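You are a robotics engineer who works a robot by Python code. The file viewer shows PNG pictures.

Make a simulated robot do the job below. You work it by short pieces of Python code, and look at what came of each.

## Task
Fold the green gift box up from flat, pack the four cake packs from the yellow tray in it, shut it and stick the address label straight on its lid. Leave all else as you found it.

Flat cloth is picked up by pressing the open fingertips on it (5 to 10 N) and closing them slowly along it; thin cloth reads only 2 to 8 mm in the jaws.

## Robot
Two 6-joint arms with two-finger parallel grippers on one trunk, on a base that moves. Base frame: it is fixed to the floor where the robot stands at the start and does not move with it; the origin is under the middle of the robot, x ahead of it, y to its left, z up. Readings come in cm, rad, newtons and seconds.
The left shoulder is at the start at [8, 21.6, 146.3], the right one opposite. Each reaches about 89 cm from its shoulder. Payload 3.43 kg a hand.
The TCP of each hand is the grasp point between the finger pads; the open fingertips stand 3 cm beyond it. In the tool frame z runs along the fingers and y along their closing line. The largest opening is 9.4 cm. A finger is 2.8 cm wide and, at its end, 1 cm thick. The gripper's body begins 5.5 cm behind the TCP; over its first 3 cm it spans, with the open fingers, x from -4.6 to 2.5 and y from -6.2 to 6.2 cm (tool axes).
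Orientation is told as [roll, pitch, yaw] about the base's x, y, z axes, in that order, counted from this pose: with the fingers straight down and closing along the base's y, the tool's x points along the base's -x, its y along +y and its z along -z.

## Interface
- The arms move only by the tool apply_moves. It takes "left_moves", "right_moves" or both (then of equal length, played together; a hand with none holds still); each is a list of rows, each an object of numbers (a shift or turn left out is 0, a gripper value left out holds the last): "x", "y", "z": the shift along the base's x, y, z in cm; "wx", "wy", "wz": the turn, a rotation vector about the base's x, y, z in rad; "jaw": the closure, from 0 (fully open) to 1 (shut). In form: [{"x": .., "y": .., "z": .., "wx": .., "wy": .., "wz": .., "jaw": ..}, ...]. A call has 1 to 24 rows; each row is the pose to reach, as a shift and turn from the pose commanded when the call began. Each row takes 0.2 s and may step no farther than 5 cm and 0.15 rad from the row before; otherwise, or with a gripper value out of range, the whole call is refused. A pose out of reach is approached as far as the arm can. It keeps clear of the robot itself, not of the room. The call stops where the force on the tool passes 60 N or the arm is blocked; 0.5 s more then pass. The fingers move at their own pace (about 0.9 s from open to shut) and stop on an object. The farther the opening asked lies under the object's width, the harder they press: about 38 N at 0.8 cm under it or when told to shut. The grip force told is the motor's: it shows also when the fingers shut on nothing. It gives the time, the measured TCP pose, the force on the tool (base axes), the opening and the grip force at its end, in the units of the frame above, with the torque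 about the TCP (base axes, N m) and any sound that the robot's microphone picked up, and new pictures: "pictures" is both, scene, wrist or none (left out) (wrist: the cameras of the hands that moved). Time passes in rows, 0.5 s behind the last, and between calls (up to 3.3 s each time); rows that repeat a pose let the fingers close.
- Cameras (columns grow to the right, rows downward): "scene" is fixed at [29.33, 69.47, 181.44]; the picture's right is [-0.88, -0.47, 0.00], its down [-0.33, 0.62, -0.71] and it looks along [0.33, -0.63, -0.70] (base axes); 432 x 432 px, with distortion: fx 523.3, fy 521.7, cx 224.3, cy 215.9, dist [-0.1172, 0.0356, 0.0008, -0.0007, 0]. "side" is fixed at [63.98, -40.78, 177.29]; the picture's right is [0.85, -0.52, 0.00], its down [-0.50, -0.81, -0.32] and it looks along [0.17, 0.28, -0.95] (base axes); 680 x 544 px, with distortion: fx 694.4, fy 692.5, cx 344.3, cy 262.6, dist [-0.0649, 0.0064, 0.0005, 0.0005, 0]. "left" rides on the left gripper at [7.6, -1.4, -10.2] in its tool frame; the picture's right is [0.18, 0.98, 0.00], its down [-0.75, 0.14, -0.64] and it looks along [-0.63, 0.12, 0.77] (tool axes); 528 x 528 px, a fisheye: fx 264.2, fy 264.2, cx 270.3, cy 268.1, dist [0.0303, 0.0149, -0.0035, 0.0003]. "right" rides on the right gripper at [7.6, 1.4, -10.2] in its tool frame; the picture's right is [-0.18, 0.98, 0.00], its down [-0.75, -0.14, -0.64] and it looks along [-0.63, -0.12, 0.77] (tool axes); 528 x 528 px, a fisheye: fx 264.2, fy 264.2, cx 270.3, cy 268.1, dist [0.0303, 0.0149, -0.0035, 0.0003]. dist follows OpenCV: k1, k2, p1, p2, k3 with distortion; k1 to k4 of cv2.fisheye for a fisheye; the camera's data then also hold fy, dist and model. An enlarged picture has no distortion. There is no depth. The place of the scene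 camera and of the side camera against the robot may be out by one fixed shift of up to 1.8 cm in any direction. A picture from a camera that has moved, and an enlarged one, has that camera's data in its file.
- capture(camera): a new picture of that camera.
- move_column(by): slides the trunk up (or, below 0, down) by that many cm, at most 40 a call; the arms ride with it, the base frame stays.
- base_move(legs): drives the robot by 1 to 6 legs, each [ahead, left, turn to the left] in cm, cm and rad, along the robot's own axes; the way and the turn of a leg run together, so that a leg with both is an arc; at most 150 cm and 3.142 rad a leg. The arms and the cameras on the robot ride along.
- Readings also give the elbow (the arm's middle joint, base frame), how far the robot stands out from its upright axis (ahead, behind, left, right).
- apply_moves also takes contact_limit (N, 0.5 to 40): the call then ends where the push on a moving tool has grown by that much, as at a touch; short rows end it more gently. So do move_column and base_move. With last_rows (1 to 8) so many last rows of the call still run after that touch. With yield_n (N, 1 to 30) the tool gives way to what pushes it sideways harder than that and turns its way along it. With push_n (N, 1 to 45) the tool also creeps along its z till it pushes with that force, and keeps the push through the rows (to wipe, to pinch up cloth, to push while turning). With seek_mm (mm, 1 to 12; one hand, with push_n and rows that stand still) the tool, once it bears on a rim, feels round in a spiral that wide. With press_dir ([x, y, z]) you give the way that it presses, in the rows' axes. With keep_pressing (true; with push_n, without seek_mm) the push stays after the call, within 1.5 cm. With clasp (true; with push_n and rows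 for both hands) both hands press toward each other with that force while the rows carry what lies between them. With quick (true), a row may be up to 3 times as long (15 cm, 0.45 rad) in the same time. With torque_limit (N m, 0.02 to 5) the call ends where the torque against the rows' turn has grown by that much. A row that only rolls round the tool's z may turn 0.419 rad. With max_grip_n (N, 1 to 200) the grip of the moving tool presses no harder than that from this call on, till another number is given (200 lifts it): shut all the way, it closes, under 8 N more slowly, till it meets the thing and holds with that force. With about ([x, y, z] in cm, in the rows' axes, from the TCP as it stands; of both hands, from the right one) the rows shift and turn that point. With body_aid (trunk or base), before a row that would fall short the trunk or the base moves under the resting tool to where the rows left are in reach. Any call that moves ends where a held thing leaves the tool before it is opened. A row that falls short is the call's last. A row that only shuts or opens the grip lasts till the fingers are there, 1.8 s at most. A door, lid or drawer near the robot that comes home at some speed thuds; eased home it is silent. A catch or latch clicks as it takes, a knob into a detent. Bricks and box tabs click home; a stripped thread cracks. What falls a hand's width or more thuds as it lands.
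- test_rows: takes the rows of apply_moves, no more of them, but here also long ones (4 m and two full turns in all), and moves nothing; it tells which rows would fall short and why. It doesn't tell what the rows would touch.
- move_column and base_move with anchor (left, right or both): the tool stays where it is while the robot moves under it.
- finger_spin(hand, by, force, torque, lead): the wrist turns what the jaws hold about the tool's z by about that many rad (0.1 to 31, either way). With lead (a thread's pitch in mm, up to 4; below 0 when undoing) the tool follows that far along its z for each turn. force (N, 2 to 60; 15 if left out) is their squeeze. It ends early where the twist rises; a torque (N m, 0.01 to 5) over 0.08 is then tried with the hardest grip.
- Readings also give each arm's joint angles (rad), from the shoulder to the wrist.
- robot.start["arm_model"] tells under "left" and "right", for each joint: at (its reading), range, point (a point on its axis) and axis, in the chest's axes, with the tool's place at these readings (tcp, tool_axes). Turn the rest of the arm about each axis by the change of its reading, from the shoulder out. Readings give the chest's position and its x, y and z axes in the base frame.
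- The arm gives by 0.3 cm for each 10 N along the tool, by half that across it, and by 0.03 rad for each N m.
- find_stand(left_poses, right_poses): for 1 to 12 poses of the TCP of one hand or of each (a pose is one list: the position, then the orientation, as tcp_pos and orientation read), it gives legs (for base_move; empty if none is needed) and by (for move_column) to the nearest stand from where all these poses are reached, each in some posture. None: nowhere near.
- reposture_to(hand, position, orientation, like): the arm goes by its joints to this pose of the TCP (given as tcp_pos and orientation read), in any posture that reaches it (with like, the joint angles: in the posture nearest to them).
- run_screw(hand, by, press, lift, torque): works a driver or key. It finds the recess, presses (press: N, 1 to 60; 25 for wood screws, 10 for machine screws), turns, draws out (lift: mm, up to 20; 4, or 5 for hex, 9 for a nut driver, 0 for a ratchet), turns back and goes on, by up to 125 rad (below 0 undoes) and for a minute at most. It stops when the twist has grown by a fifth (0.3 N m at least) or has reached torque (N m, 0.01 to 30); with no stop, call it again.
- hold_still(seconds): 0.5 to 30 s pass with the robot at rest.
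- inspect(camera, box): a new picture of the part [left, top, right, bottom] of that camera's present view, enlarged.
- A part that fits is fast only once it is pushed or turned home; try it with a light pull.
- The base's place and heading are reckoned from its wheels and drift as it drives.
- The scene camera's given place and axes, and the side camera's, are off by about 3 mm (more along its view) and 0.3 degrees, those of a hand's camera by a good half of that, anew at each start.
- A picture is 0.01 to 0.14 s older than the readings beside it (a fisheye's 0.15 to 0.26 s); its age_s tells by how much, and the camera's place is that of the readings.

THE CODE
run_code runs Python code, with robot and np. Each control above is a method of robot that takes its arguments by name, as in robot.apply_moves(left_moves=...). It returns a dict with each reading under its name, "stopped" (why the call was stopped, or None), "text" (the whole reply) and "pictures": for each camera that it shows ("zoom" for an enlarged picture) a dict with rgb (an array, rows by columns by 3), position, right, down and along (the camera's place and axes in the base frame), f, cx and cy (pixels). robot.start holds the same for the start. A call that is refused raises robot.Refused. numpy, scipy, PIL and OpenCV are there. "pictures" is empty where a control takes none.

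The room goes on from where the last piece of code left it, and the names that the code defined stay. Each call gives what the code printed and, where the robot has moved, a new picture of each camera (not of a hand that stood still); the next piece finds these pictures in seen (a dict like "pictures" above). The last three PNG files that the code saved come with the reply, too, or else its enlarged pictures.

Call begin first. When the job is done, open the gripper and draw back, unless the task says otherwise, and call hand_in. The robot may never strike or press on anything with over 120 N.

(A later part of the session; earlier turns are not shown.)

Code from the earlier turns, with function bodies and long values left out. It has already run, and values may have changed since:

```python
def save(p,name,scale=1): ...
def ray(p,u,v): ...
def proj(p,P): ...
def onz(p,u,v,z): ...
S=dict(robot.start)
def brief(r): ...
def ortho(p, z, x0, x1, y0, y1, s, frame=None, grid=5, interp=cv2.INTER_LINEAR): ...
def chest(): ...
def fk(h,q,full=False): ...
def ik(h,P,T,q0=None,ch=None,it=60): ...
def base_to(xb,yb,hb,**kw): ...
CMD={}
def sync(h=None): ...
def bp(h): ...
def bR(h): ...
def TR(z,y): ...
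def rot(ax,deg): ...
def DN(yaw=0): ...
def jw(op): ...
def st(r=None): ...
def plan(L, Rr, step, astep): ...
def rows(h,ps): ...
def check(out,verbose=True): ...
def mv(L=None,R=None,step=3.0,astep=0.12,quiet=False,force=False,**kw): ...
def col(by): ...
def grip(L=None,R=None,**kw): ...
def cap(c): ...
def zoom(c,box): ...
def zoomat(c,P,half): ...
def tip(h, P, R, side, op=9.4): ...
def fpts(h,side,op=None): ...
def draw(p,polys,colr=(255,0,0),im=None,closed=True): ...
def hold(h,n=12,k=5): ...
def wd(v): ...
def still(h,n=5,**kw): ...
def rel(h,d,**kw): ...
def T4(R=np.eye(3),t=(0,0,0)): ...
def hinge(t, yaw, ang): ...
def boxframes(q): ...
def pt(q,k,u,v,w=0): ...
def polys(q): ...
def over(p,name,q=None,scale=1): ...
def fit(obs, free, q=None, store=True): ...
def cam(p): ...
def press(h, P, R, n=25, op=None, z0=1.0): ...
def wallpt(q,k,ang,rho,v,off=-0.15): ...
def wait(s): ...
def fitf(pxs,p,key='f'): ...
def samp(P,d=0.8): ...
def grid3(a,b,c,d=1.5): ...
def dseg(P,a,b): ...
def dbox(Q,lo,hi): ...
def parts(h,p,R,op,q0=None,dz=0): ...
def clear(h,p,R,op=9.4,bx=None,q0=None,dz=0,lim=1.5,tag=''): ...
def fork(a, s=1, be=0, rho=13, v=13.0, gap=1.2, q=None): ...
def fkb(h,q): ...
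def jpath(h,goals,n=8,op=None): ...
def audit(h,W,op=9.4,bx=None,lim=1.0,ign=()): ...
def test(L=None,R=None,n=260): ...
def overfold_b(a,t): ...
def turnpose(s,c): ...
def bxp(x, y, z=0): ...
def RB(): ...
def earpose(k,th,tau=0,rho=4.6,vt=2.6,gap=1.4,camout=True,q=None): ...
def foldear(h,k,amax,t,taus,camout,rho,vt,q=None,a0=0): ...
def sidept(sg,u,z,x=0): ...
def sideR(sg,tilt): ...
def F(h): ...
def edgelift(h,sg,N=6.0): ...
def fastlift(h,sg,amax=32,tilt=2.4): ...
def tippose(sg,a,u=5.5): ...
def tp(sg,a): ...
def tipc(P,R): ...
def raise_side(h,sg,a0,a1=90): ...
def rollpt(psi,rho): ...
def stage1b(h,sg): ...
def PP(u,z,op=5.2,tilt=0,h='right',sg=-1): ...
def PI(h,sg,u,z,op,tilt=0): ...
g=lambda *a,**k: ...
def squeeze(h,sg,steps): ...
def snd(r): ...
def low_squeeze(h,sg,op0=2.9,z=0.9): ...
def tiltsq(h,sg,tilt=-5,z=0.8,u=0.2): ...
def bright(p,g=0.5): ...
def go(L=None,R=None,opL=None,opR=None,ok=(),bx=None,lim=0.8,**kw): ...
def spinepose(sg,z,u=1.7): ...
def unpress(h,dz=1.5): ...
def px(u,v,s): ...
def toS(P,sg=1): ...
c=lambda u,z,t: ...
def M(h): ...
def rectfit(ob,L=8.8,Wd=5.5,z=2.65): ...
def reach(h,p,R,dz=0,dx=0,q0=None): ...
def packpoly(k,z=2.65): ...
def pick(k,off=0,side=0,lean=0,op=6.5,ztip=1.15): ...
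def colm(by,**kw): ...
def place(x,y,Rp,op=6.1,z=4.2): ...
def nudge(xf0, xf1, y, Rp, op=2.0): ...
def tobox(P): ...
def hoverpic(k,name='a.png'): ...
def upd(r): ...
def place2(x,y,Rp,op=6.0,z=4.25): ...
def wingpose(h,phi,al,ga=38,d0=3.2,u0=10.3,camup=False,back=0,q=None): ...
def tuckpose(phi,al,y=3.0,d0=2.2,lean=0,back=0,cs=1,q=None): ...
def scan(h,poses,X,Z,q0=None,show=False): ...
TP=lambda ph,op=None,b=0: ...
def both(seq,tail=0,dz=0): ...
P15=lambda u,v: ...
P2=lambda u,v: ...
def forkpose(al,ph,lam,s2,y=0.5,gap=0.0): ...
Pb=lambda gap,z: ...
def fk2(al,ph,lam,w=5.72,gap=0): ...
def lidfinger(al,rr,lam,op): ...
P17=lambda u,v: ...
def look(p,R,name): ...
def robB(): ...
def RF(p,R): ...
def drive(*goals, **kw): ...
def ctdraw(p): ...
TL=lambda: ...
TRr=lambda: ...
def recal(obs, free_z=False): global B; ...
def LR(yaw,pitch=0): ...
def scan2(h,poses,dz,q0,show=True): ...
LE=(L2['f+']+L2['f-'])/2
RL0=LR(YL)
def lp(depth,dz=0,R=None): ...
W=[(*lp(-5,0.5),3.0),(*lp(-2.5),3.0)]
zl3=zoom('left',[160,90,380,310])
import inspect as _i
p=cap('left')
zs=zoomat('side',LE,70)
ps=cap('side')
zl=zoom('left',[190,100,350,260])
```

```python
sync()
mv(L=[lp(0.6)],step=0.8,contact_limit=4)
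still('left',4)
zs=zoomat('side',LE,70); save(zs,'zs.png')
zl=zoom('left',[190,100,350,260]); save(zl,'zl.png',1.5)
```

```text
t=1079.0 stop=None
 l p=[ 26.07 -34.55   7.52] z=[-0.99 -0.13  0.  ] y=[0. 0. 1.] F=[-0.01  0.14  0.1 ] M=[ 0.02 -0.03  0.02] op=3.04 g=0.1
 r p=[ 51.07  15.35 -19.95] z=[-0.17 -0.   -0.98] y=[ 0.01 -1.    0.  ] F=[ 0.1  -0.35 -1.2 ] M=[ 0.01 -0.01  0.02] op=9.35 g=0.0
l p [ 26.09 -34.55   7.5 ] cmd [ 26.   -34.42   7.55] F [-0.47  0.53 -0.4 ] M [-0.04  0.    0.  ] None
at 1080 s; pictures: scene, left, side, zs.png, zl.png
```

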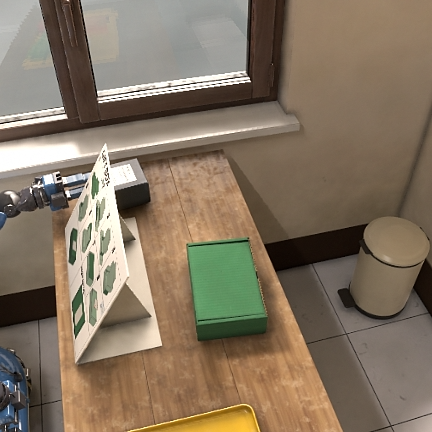

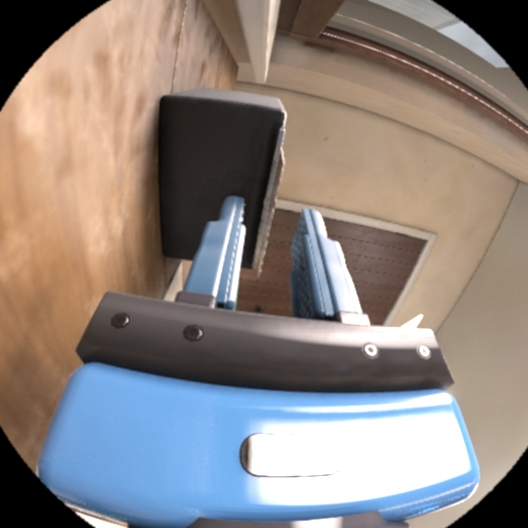

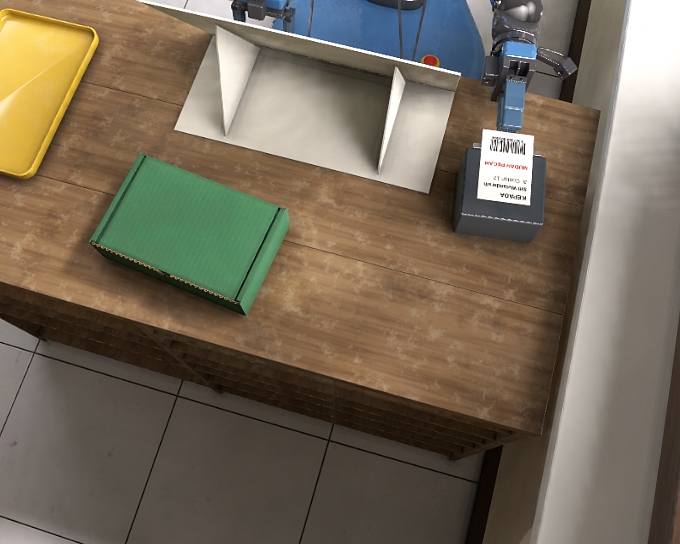

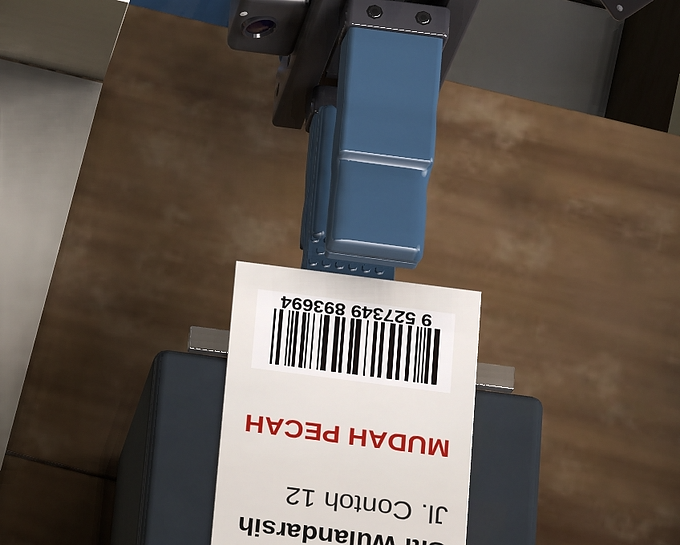

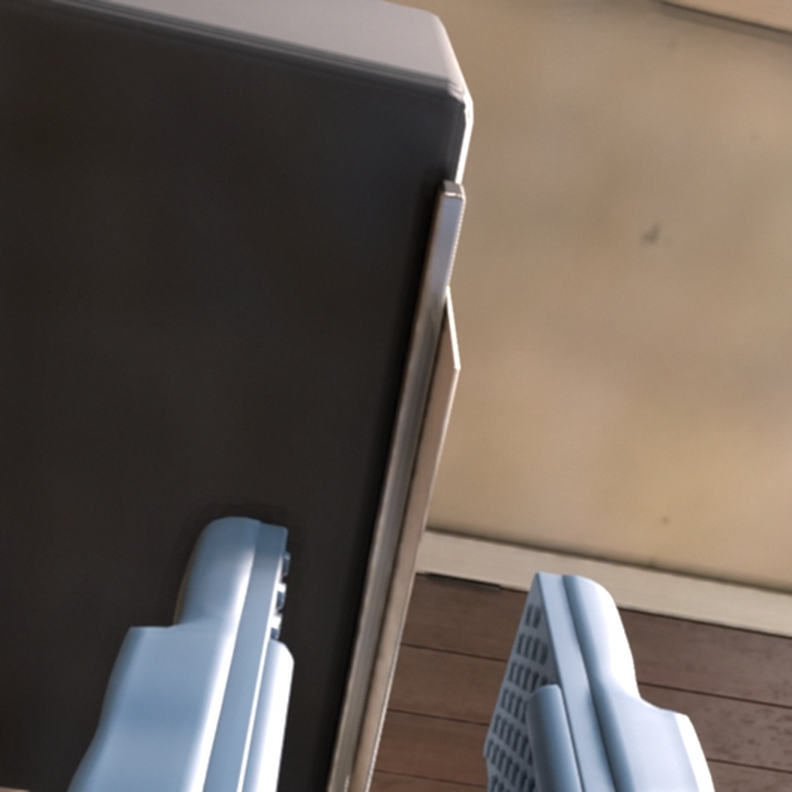

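```python
for s in (1,-1):
    print(s, fpts('left',s).round(2), proj(zs,fpts('left',s)).round(0))
for uv in [(236,261),(482,291),(189,326),(515,366)]:
    print(uv, onz(zs,*uv,7.55).round(2))
# wrist
for uv in [(460,370),(447,288),(463,193),(441,193)]:
    u,v=(uv[0]+.5)/1.5-.5,(uv[1]+.5)/1.5-.5
    o,d=ray(zl,u,v); print(uv,o.round(2),d.round(3))
print(zl['rgb'].shape)
```

```text
1 [[ 23.29 -36.32   9.02]
 [ 22.93 -33.54   9.02]
 [ 22.93 -33.54  10.02]
 [ 23.29 -36.32  10.02]] [[398. 277.]
 [306. 265.]
 [313. 248.]
 [406. 260.]]
-1 [[ 23.29 -36.32   5.98]
 [ 22.93 -33.55   5.98]
 [ 22.93 -33.55   4.98]
 [ 23.29 -36.33   4.98]] [[376. 326.]
 [286. 314.]
 [280. 330.]
 [368. 341.]]
(236, 261) [ 23.38 -31.54   7.55]
(482, 291) [ 24.41 -39.07   7.55]
(189, 326) [ 20.77 -30.62   7.55]
(515, 366) [ 22.13 -40.53   7.55]
(460, 370) [ 37.13 -40.85   6.11] [-0.98  0.16  0.11]
(447, 288) [ 37.13 -40.85   6.11] [-0.99  0.1   0.08]
(463, 193) [ 37.13 -40.85   6.11] [-1.    0.04  0.08]
(441, 193) [ 37.13 -40.85   6.11] [-1.    0.04  0.07]
(528, 528, 3)
at 1080 s; pictures: none, as the robot has not moved
```

```python
P,R=lp(1.9); P=P+np.array([-0.03,0.25,0.05])
mv(L=[(P,R,1.2)],step=0.4,contact_limit=4)
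still('left',5)
zs=zoomat('side',LE,70); save(zs,'zs.png')
zl=zoom('left',[200,130,330,260]); save(zl,'zl.png',1.5)
```

```text
t=1081.1 stop=None
 l p=[ 24.51 -34.3    7.54] z=[-0.99 -0.13  0.  ] y=[0. 0. 1.] F=[ 0.6  -1.15  0.9 ] M=[ 0.02 -0.02  0.02] op=1.31 g=0.0
 r p=[ 51.06  15.35 -19.95] z=[-0.17 -0.   -0.98] y=[ 0.01 -1.    0.  ] F=[-0.09  0.2  -0.5 ] M=[-0.    0.01  0.01] op=9.35 g=0.1
l p [ 24.51 -34.32   7.55] cmd [ 24.68 -34.34   7.6 ] F [-0.86  0.07 -0.3 ] M [-0.07  0.02 -0.01] None
at 1083 s; pictures: scene, left, side, zs.png, zl.png
```

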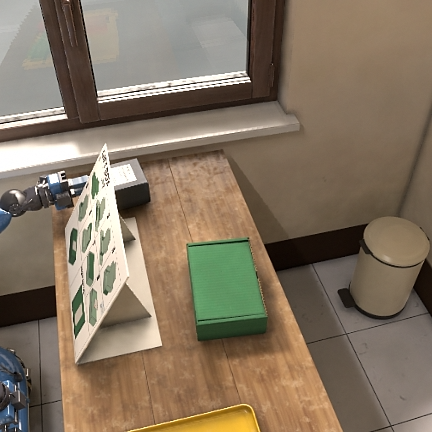

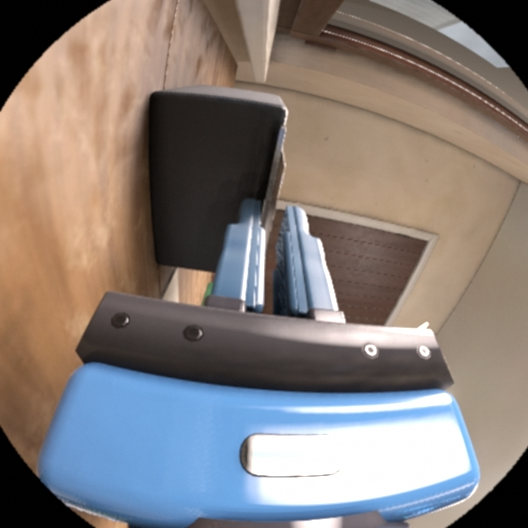

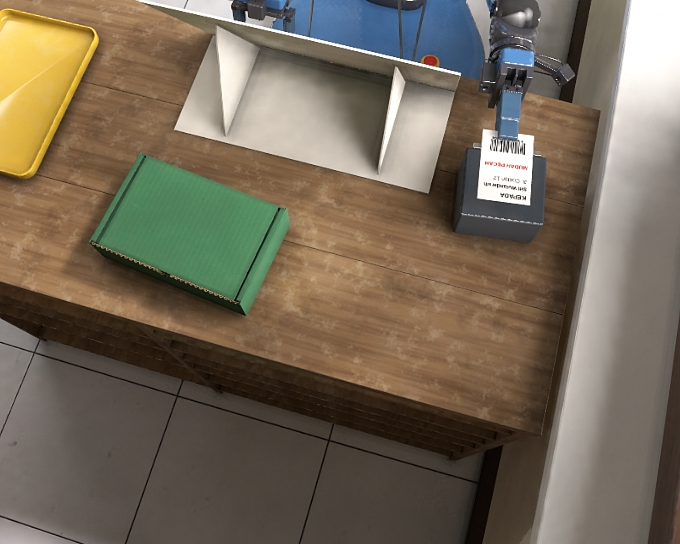

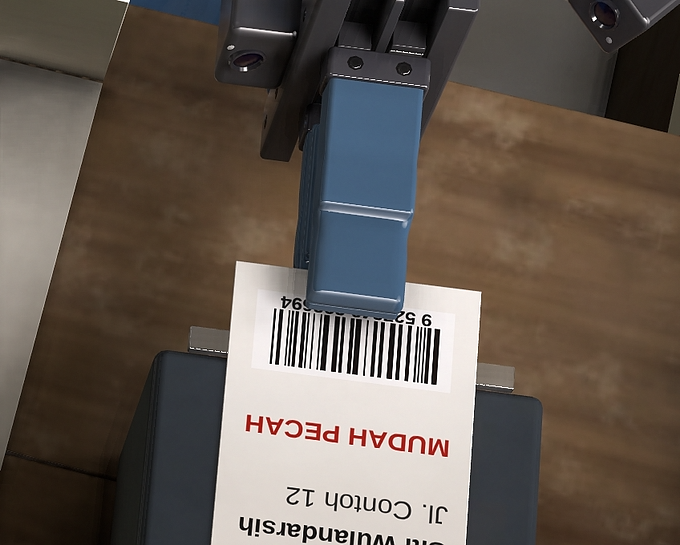

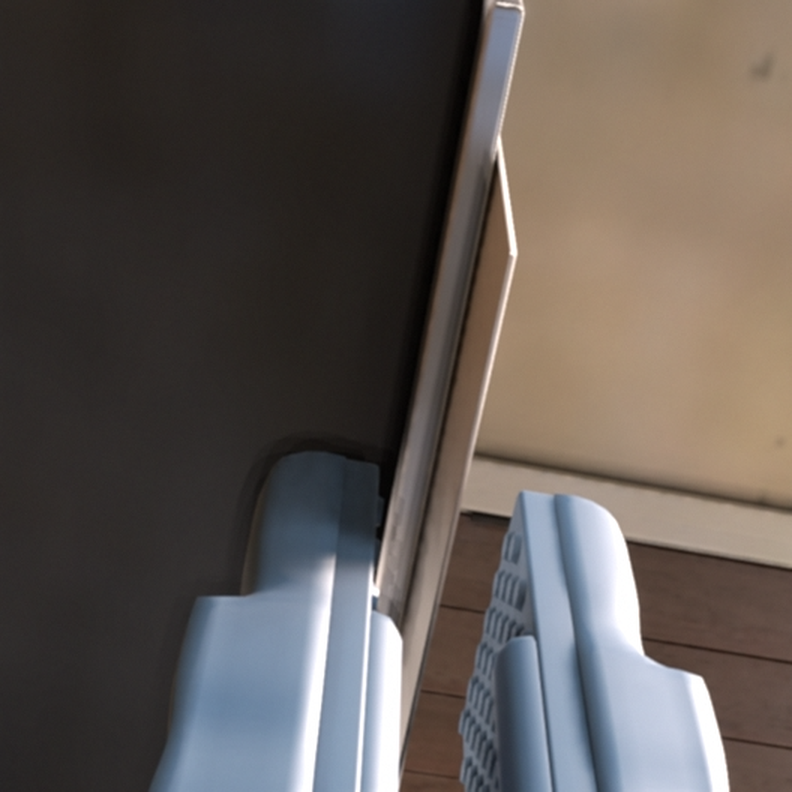

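```python
def zpx(p,u,v,s): return ray(p,(u+.5)/s-.5,(v+.5)/s-.5)
for uv in [(516,254),(466,490),(410,740)]:
    o,d=zpx(zl,*uv,1.5)
    # intersect with the vertical plane of the free edge
    n=RL0[:,2]; t=(LE-o)@n/(d@n); print(uv,(o+t*d).round(2))
for uv,s in [((378,466),-1),((521,493),1)]:
    o,d=zpx(zl,*uv,1.5); n=bR('left')[:,2]; t=(bp('left')+3*n-o)@n/(d@n); print('finger',s,(o+t*d).round(2))
```

```text
(516, 254) [ 24.14 -38.7    7.6 ]
(466, 490) [ 23.88 -36.72   7.62]
(410, 740) [ 23.53 -34.05   7.61]
finger -1 [ 21.71 -36.09   6.95]
finger 1 [ 21.71 -36.06   8.43]
at 1083 s; pictures: none, as the robot has not moved
```

```python
P,R=CMD['left']
r=mv(L=[(P+[0,0,-0.05],R,0.6),(None,None,0.3),(None,None,0.0)])
still('left',6); st()
zs=zoomat('side',LE,70); save(zs,'zs.png')
zl=zoom('left',[200,130,330,260]); save(zl,'zl.png',1.5)
```

```text
t=1085.1 stop=None
 l p=[ 24.62 -34.26   7.64] z=[-0.99 -0.13  0.  ] y=[0. 0. 1.] F=[ 0.9  -0.49  0.6 ] M=[0.01 0.01 0.  ] op=0.02 g=1.7
 r p=[ 51.05  15.35 -19.95] z=[-0.17 -0.   -0.98] y=[ 0.01 -1.    0.  ] F=[ 0.19 -0.55 -0.3 ] M=[ 0.02 -0.03  0.03] op=9.35 g=0.0
l p [ 24.62 -34.26   7.63] cmd [ 24.68 -34.34   7.55] F [ 0.25  1.23 -0.4 ] M [0.04 0.   0.02] None
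 l p=[ 24.62 -34.26   7.63] z=[-0.99 -0.13  0.  ] y=[0. 0. 1.] F=[ 0.25  1.23 -0.4 ] M=[0.04 0.   0.02] op=0.04 g=2.0
 r p=[ 51.05  15.35 -19.95] z=[-0.17 -0.   -0.98] y=[ 0.01 -1.    0.  ] F=[-0.55 -0.19 -0.2 ] M=[ 0.03 -0.03 -0.01] op=9.35 g=0.1
at 1086 s; pictures: scene, left, side, zs.png, zl.png
```

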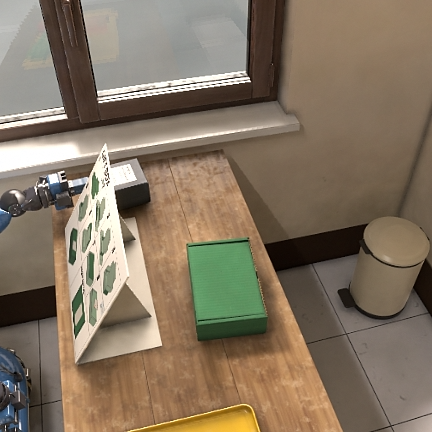

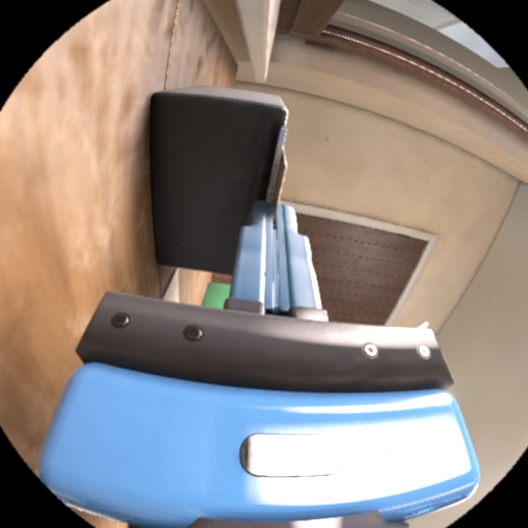

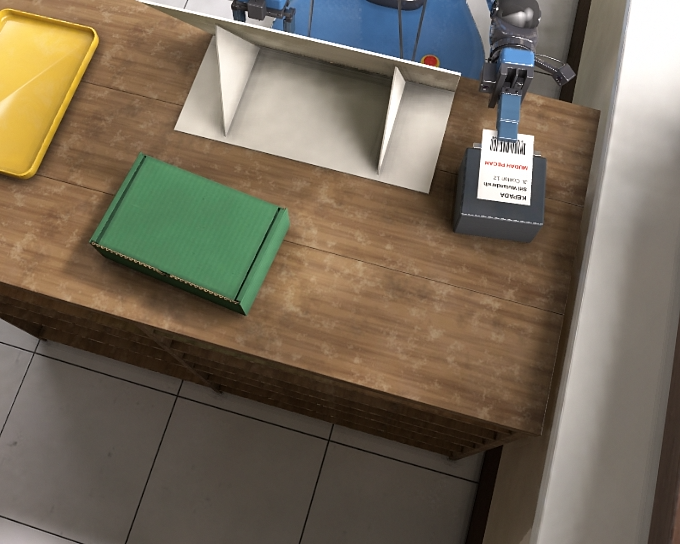

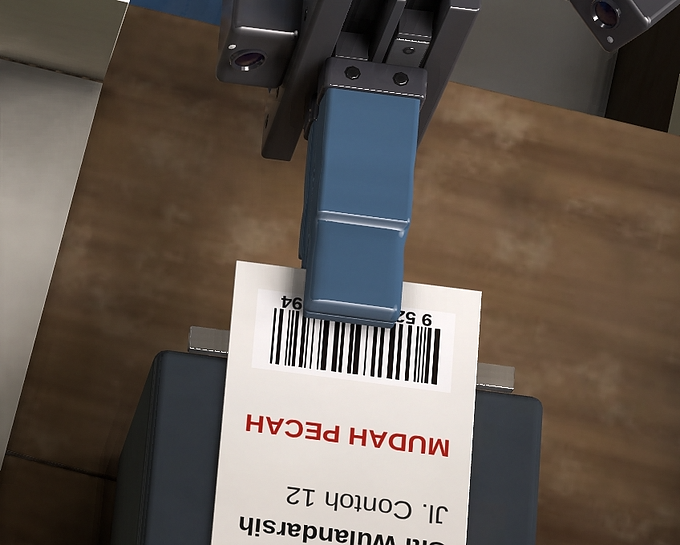

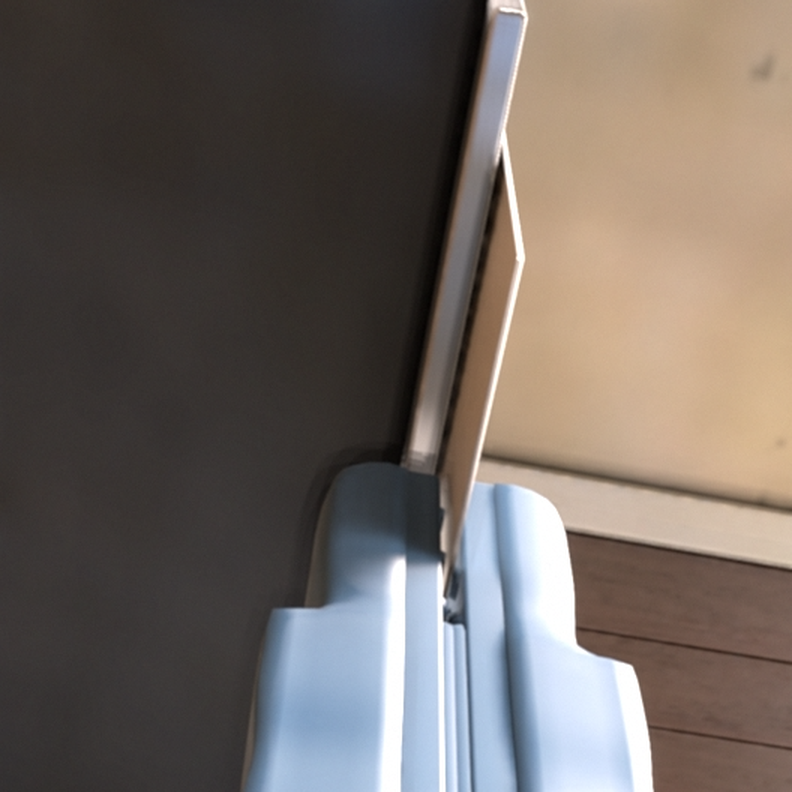

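```python
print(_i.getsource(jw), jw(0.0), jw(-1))
r=upd(robot.apply_moves(left_moves=[dict(jaw=1.0)]*4)); st(r)
```

```text
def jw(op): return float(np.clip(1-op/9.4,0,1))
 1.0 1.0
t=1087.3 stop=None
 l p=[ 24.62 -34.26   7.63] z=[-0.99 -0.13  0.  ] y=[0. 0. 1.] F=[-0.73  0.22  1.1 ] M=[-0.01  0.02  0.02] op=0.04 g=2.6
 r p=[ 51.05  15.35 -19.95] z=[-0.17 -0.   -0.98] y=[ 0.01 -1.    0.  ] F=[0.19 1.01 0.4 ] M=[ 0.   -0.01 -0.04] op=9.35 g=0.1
at 1087 s; pictures: scene, side
```

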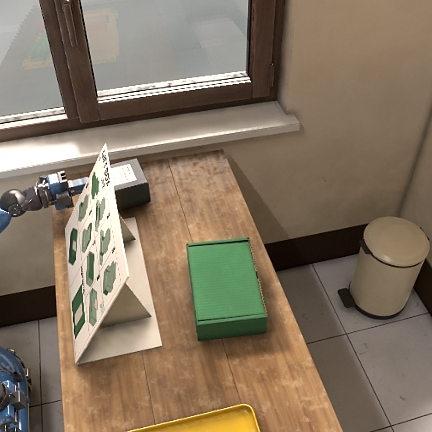

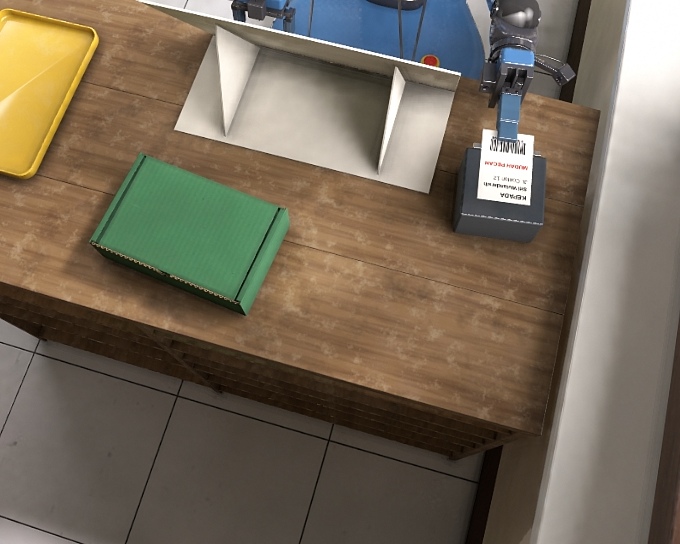

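```python
r=upd(robot.apply_moves(left_moves=[dict(jaw=1.0)]*8,max_grip_n=200)); st(r); print(r['text'][:420])
```

```text
t=1089.0 stop=None
 l p=[ 24.62 -34.26   7.63] z=[-0.99 -0.13  0.  ] y=[0. 0. 1.] F=[-0.1  -0.44 -0.3 ] M=[ 0.01  0.01 -0.01] op=0.04 g=2.2
 r p=[ 51.05  15.35 -19.95] z=[-0.17 -0.   -0.98] y=[ 0.01 -1.    0.  ] F=[-0.79  0.92  0.  ] M=[-0.    0.01  0.  ] op=9.35 g=0.1
time_s: 1089.0
left_tcp_pos: [101.55, -11.88, 85.63]
left_orientation: [1.571, 0.001, 2.395]
left_contact_force: [0.2, -0.4, -0.3]
left_mean force: [0.04, 0.15, -0.02]
left_moment: [0.0, 0.01, -0.01]
left_opening: 0.04
left_grip_force: 2.2
left_joint angles: [0.222, -0.087, 0.0, 2.159, 0.206, -0.511, -1.751]
left_elbow: [133.29, 26.9, 73.73]
right_tcp_pos: [90.01, 43.14, 58.05]
right_orientation: [0.001, -0.174, -2.4
at 1089 s; pictures: scene, side
```

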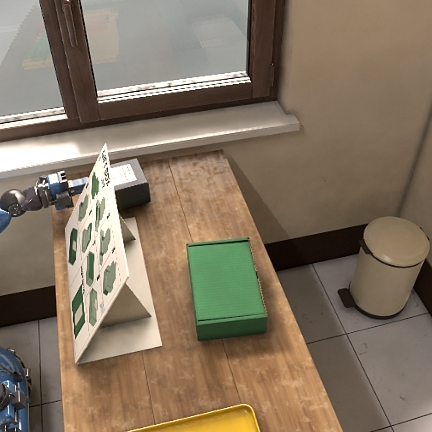

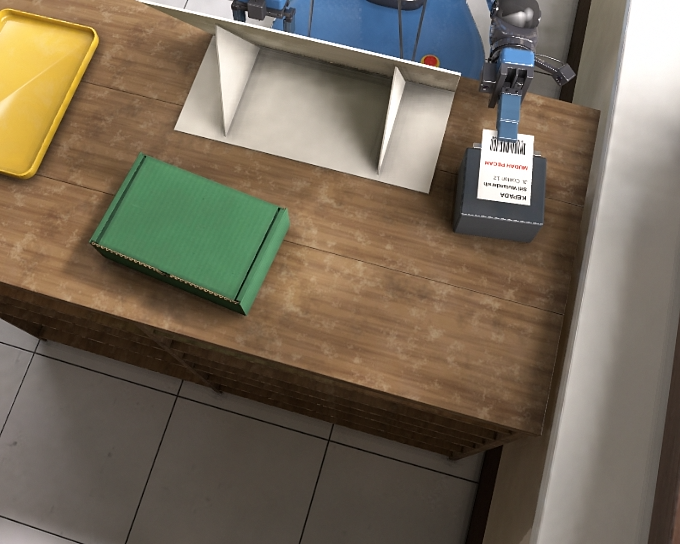

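```python
r=upd(robot.apply_moves(right_moves=[dict(jaw=1.0)]*8)); st(r)
r=upd(robot.hold_still(seconds=1)); st(r)
```

```text
t=1095.6 stop=None
 l p=[ 24.62 -34.26   7.63] z=[-0.99 -0.13  0.  ] y=[0. 0. 1.] F=[ 0.4  -0.46  0.  ] M=[-0.02 -0.05 -0.02] op=0.04 g=2.5
 r p=[ 51.09  15.37 -19.99] z=[-0.17 -0.   -0.99] y=[ 0.01 -1.    0.  ] F=[ 0.38  0.46 -0.9 ] M=[-0.01  0.01  0.01] op=0.0 g=13.3
t=1096.6 stop=None
 l p=[ 24.62 -34.26   7.63] z=[-0.99 -0.13  0.  ] y=[0. 0. 1.] F=[ 0.45 -0.24  0.1 ] M=[-0.02 -0.01  0.02] op=0.04 g=2.6
 r p=[ 51.09  15.37 -19.99] z=[-0.17 -0.   -0.99] y=[ 0.01 -1.    0.  ] F=[0.46 0.4  0.5 ] M=[0.02 0.01 0.  ] op=0.0 g=14.5
at 1097 s; pictures: scene, right, side
```

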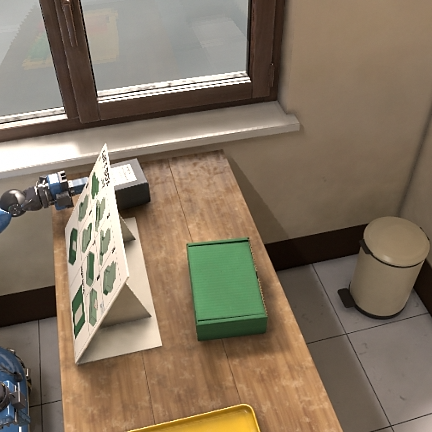

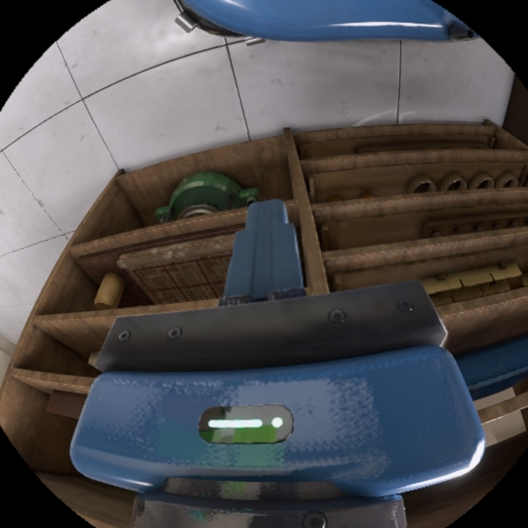

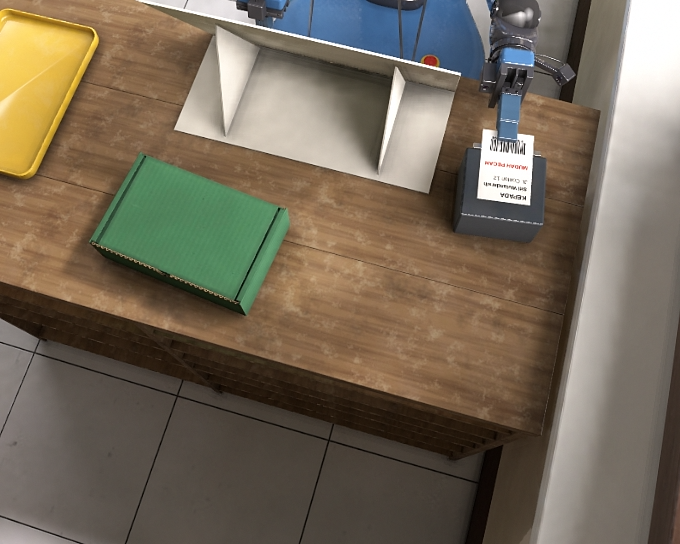

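```python
r=upd(robot.apply_moves(left_moves=[dict(jaw=jw(0.9))]*3)); st(r)
zl=zoom('left',[200,130,330,260]); save(zl,'zl_a.png',1.2)
r=upd(robot.apply_moves(left_moves=[dict(jaw=1.0)]*8)); st(r)
r=upd(robot.hold_still(seconds=1)); st(r)
zl=zoom('left',[200,130,330,260]); save(zl,'zl.png',1.2)
zs=zoomat('side',LE,70); save(zs,'zs.png')
```

```text
t=1097.8 stop=None
 l p=[ 24.62 -34.26   7.6 ] z=[-0.99 -0.13  0.  ] y=[0. 0. 1.] F=[ 0.17  0.51 -0.3 ] M=[-0.04  0.01  0.01] op=0.86 g=0.0
 r p=[ 51.09  15.37 -19.99] z=[-0.17 -0.   -0.99] y=[ 0.01 -1.    0.  ] F=[ 0.81  0.5  -0.4 ] M=[-0.02  0.01  0.  ] op=0.0 g=14.4
t=1099.8 stop=None
 l p=[ 24.67 -34.24   7.54] z=[-0.99 -0.13  0.  ] y=[0. 0. 1.] F=[ 0.74 -0.36  0.  ] M=[ 0.01  0.01 -0.02] op=0.0 g=35.3
 r p=[ 51.09  15.37 -19.99] z=[-0.17 -0.   -0.99] y=[ 0.01 -1.    0.  ] F=[ 0.41  0.96 -0.2 ] M=[-0.02  0.01  0.01] op=0.0 g=14.3
t=1100.8 stop=None
 l p=[ 24.67 -34.24   7.54] z=[-0.99 -0.13  0.  ] y=[0. 0. 1.] F=[ 0.1  -0.35  0.2 ] M=[-0.01  0.03 -0.03] op=0.0 g=35.7
 r p=[ 51.09  15.37 -19.99] z=[-0.17 -0.   -0.99] y=[ 0.01 -1.    0.  ] F=[ 0.44 -0.1  -0.8 ] M=[0.01 0.03 0.01] op=0.0 g=14.1
at 1101 s; pictures: scene, side, zl_a.png, zl.png, zs.png
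```

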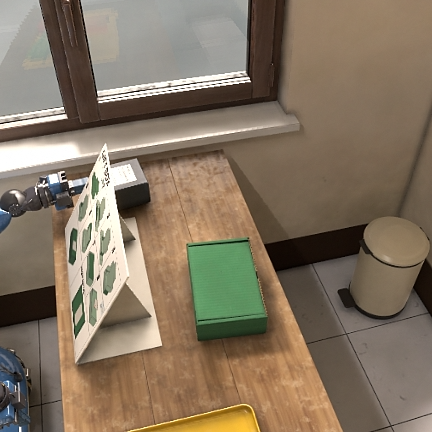

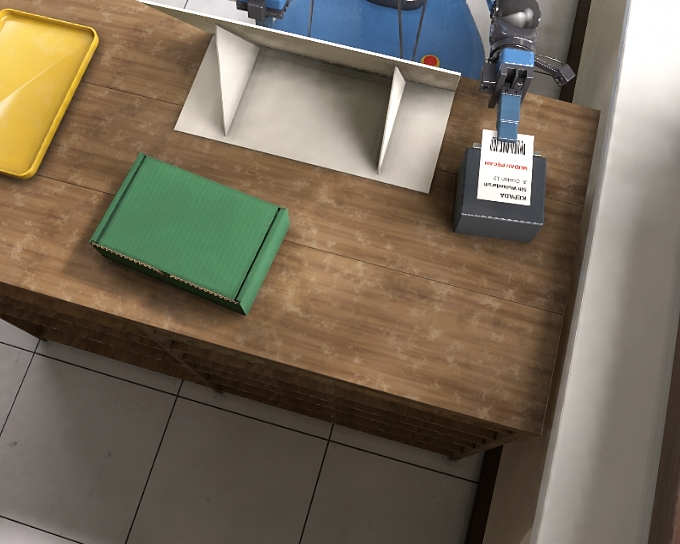

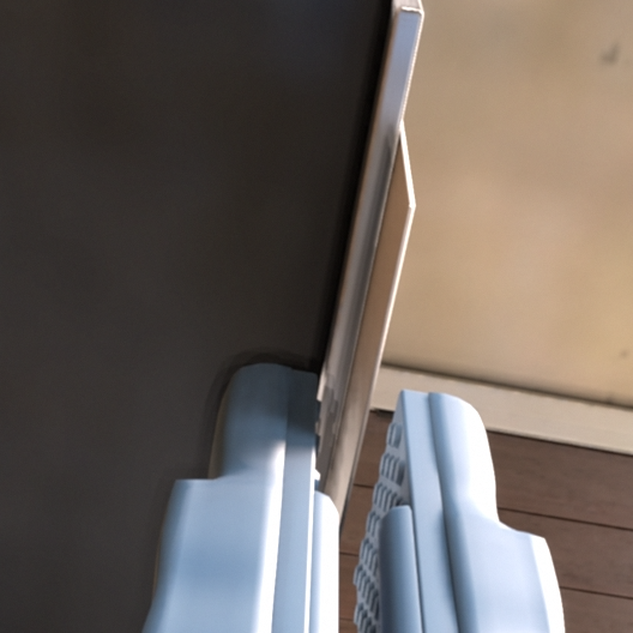

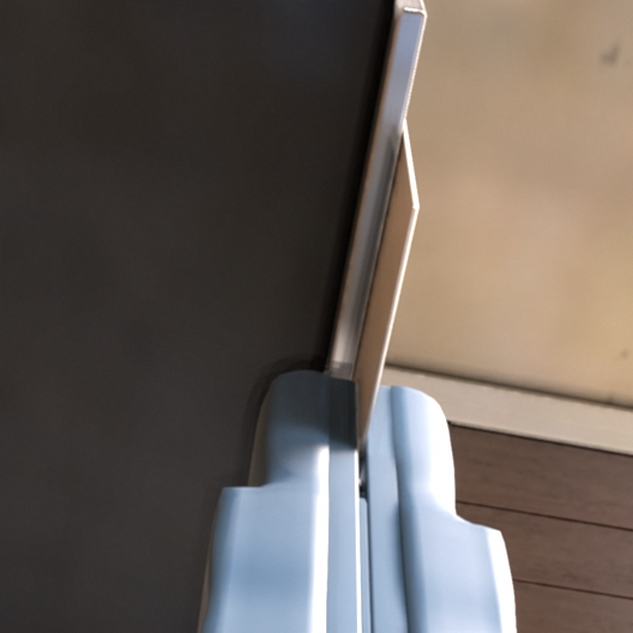

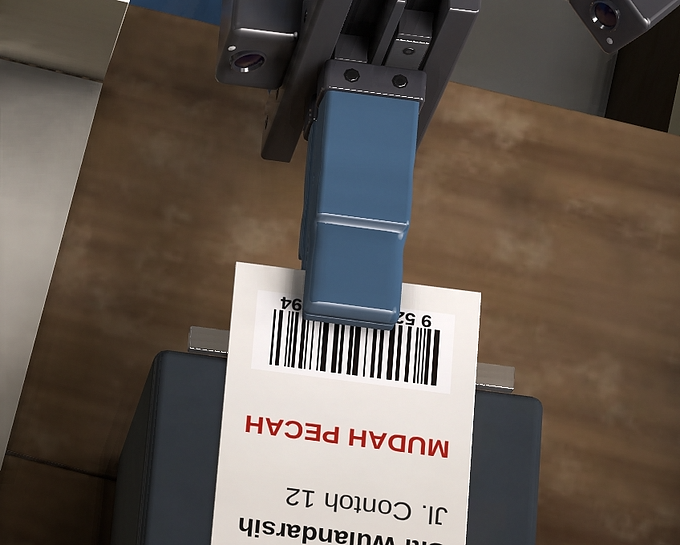

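```python
GRAB=(bp('left').copy(),bR('left').copy()); zs_grab=zoomat('side',LE+[-5,0,0],75)
P,R=CMD['left']
r=mv(L=[(P+[0.05,0,0.6],R)],step=0.15,contact_limit=6)
still('left',4)
zl=zoom('left',[200,110,340,250]); save(zl,'zl.png',1.2)
zs=zoomat('side',LE+[-5,0,0],75); save(zs,'zs.png')
zc=zoomat('scene',LE+[-5,0,0],40); save(zc,'zc.png',1.5)
```

```text
t=1102.3 stop=None
 l p=[ 24.66 -34.34   8.12] z=[-0.99 -0.13  0.  ] y=[0. 0. 1.] F=[1.06 0.02 0.2 ] M=[-0.01 -0.    0.  ] op=0.0 g=35.2
 r p=[ 51.09  15.37 -19.99] z=[-0.17 -0.   -0.99] y=[ 0.01 -1.    0.  ] F=[-0.38  0.32  0.3 ] M=[ 0.01 -0.01  0.02] op=0.0 g=14.0
l p [ 24.65 -34.33   8.13] cmd [ 24.73 -34.34   8.15] F [ 0.36  0.74 -0.8 ] M [ 0.01 -0.05  0.01] None
at 1103 s; pictures: scene, left, side, zl.png, zs.png, zc.png
```

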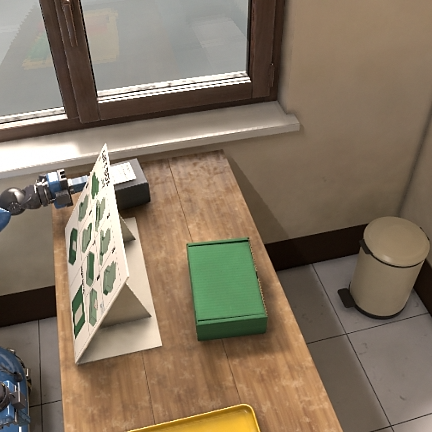

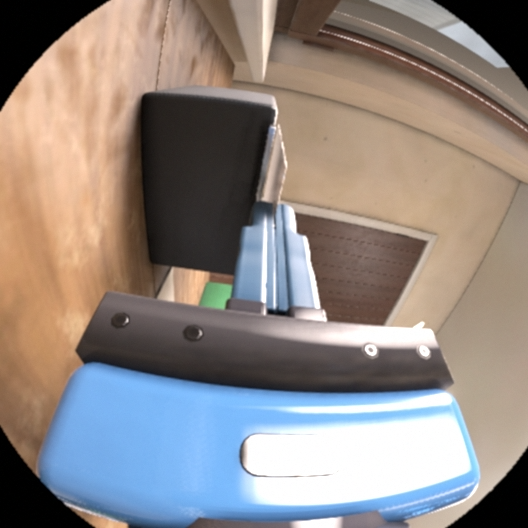

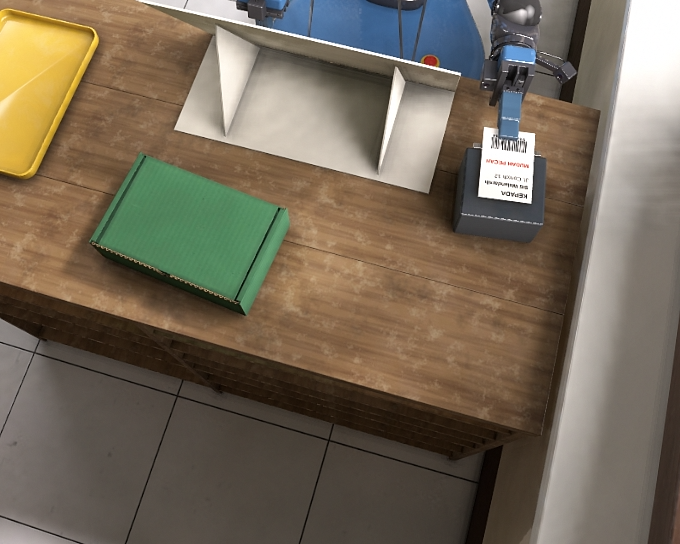

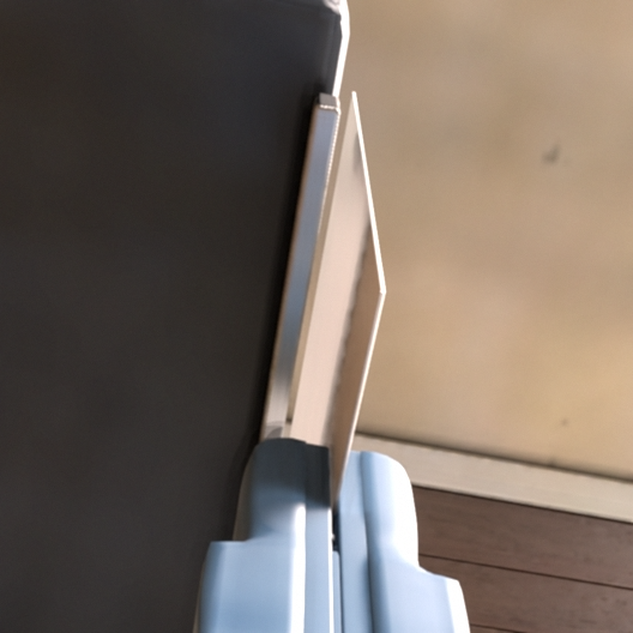

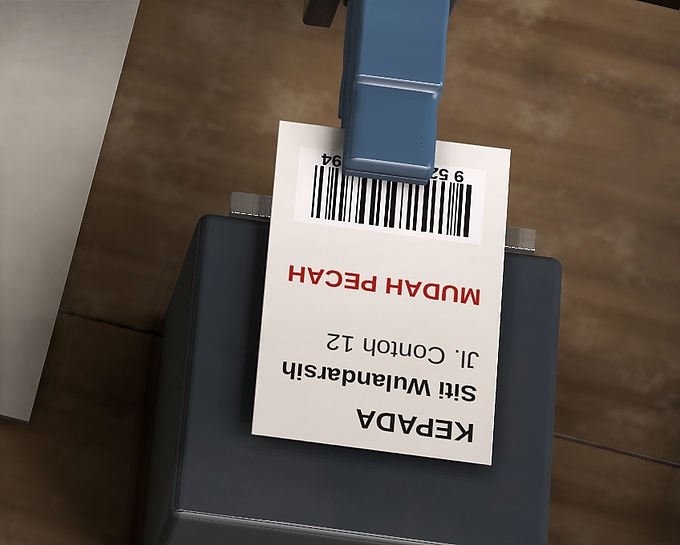

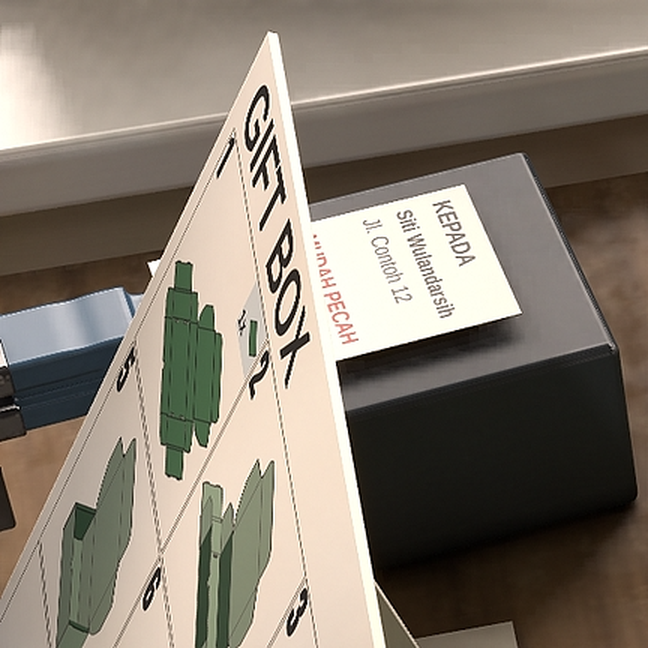

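```python
P,R=CMD['left']
r=mv(L=[(P+[0,0,4],R)],step=0.6)
still('left',5); st()
zl=zoom('left',[200,110,340,250]); save(zl,'zl.png',1.5)
zs=zoomat('side',LE+[-5,0,4.5],62); save(zs,'zs.png',1.5)
zc=zoomat('scene',LE+[-5,0,4.5],36); save(zc,'zc.png',1.5)
HP0=(bp('left').copy(),bR('left').copy()); ZL0,ZS0,ZC0=zl,zs,zc
```

```text
t=1105.0 stop=None
 l p=[ 24.65 -34.41  12.19] z=[-0.99 -0.13  0.  ] y=[0. 0. 1.] F=[-1.06 -0.81  0.2 ] M=[ 0.05 -0.    0.  ] op=0.0 g=35.2
 r p=[ 51.09  15.37 -19.99] z=[-0.17 -0.   -0.99] y=[ 0.01 -1.    0.  ] F=[-0.22 -0.73  0.3 ] M=[ 0.02  0.01 -0.02] op=0.0 g=14.1
l p [ 24.65 -34.41  12.16] cmd [ 24.73 -34.34  12.15] F [ 0.88  0.43 -0.2 ] M [0.01 0.   0.01] None
 l p=[ 24.65 -34.41  12.16] z=[-0.99 -0.13  0.  ] y=[0. 0. 1.] F=[ 0.88  0.43 -0.2 ] M=[0.01 0.   0.01] op=0.0 g=35.6
 r p=[ 51.09  15.37 -20.  ] z=[-0.17 -0.   -0.99] y=[ 0.01 -1.    0.  ] F=[-0.51  0.17  0.4 ] M=[ 0.02 -0.01 -0.02] op=0.0 g=14.2
at 1106 s; pictures: scene, left, side, zl.png, zs.png, zc.png
```

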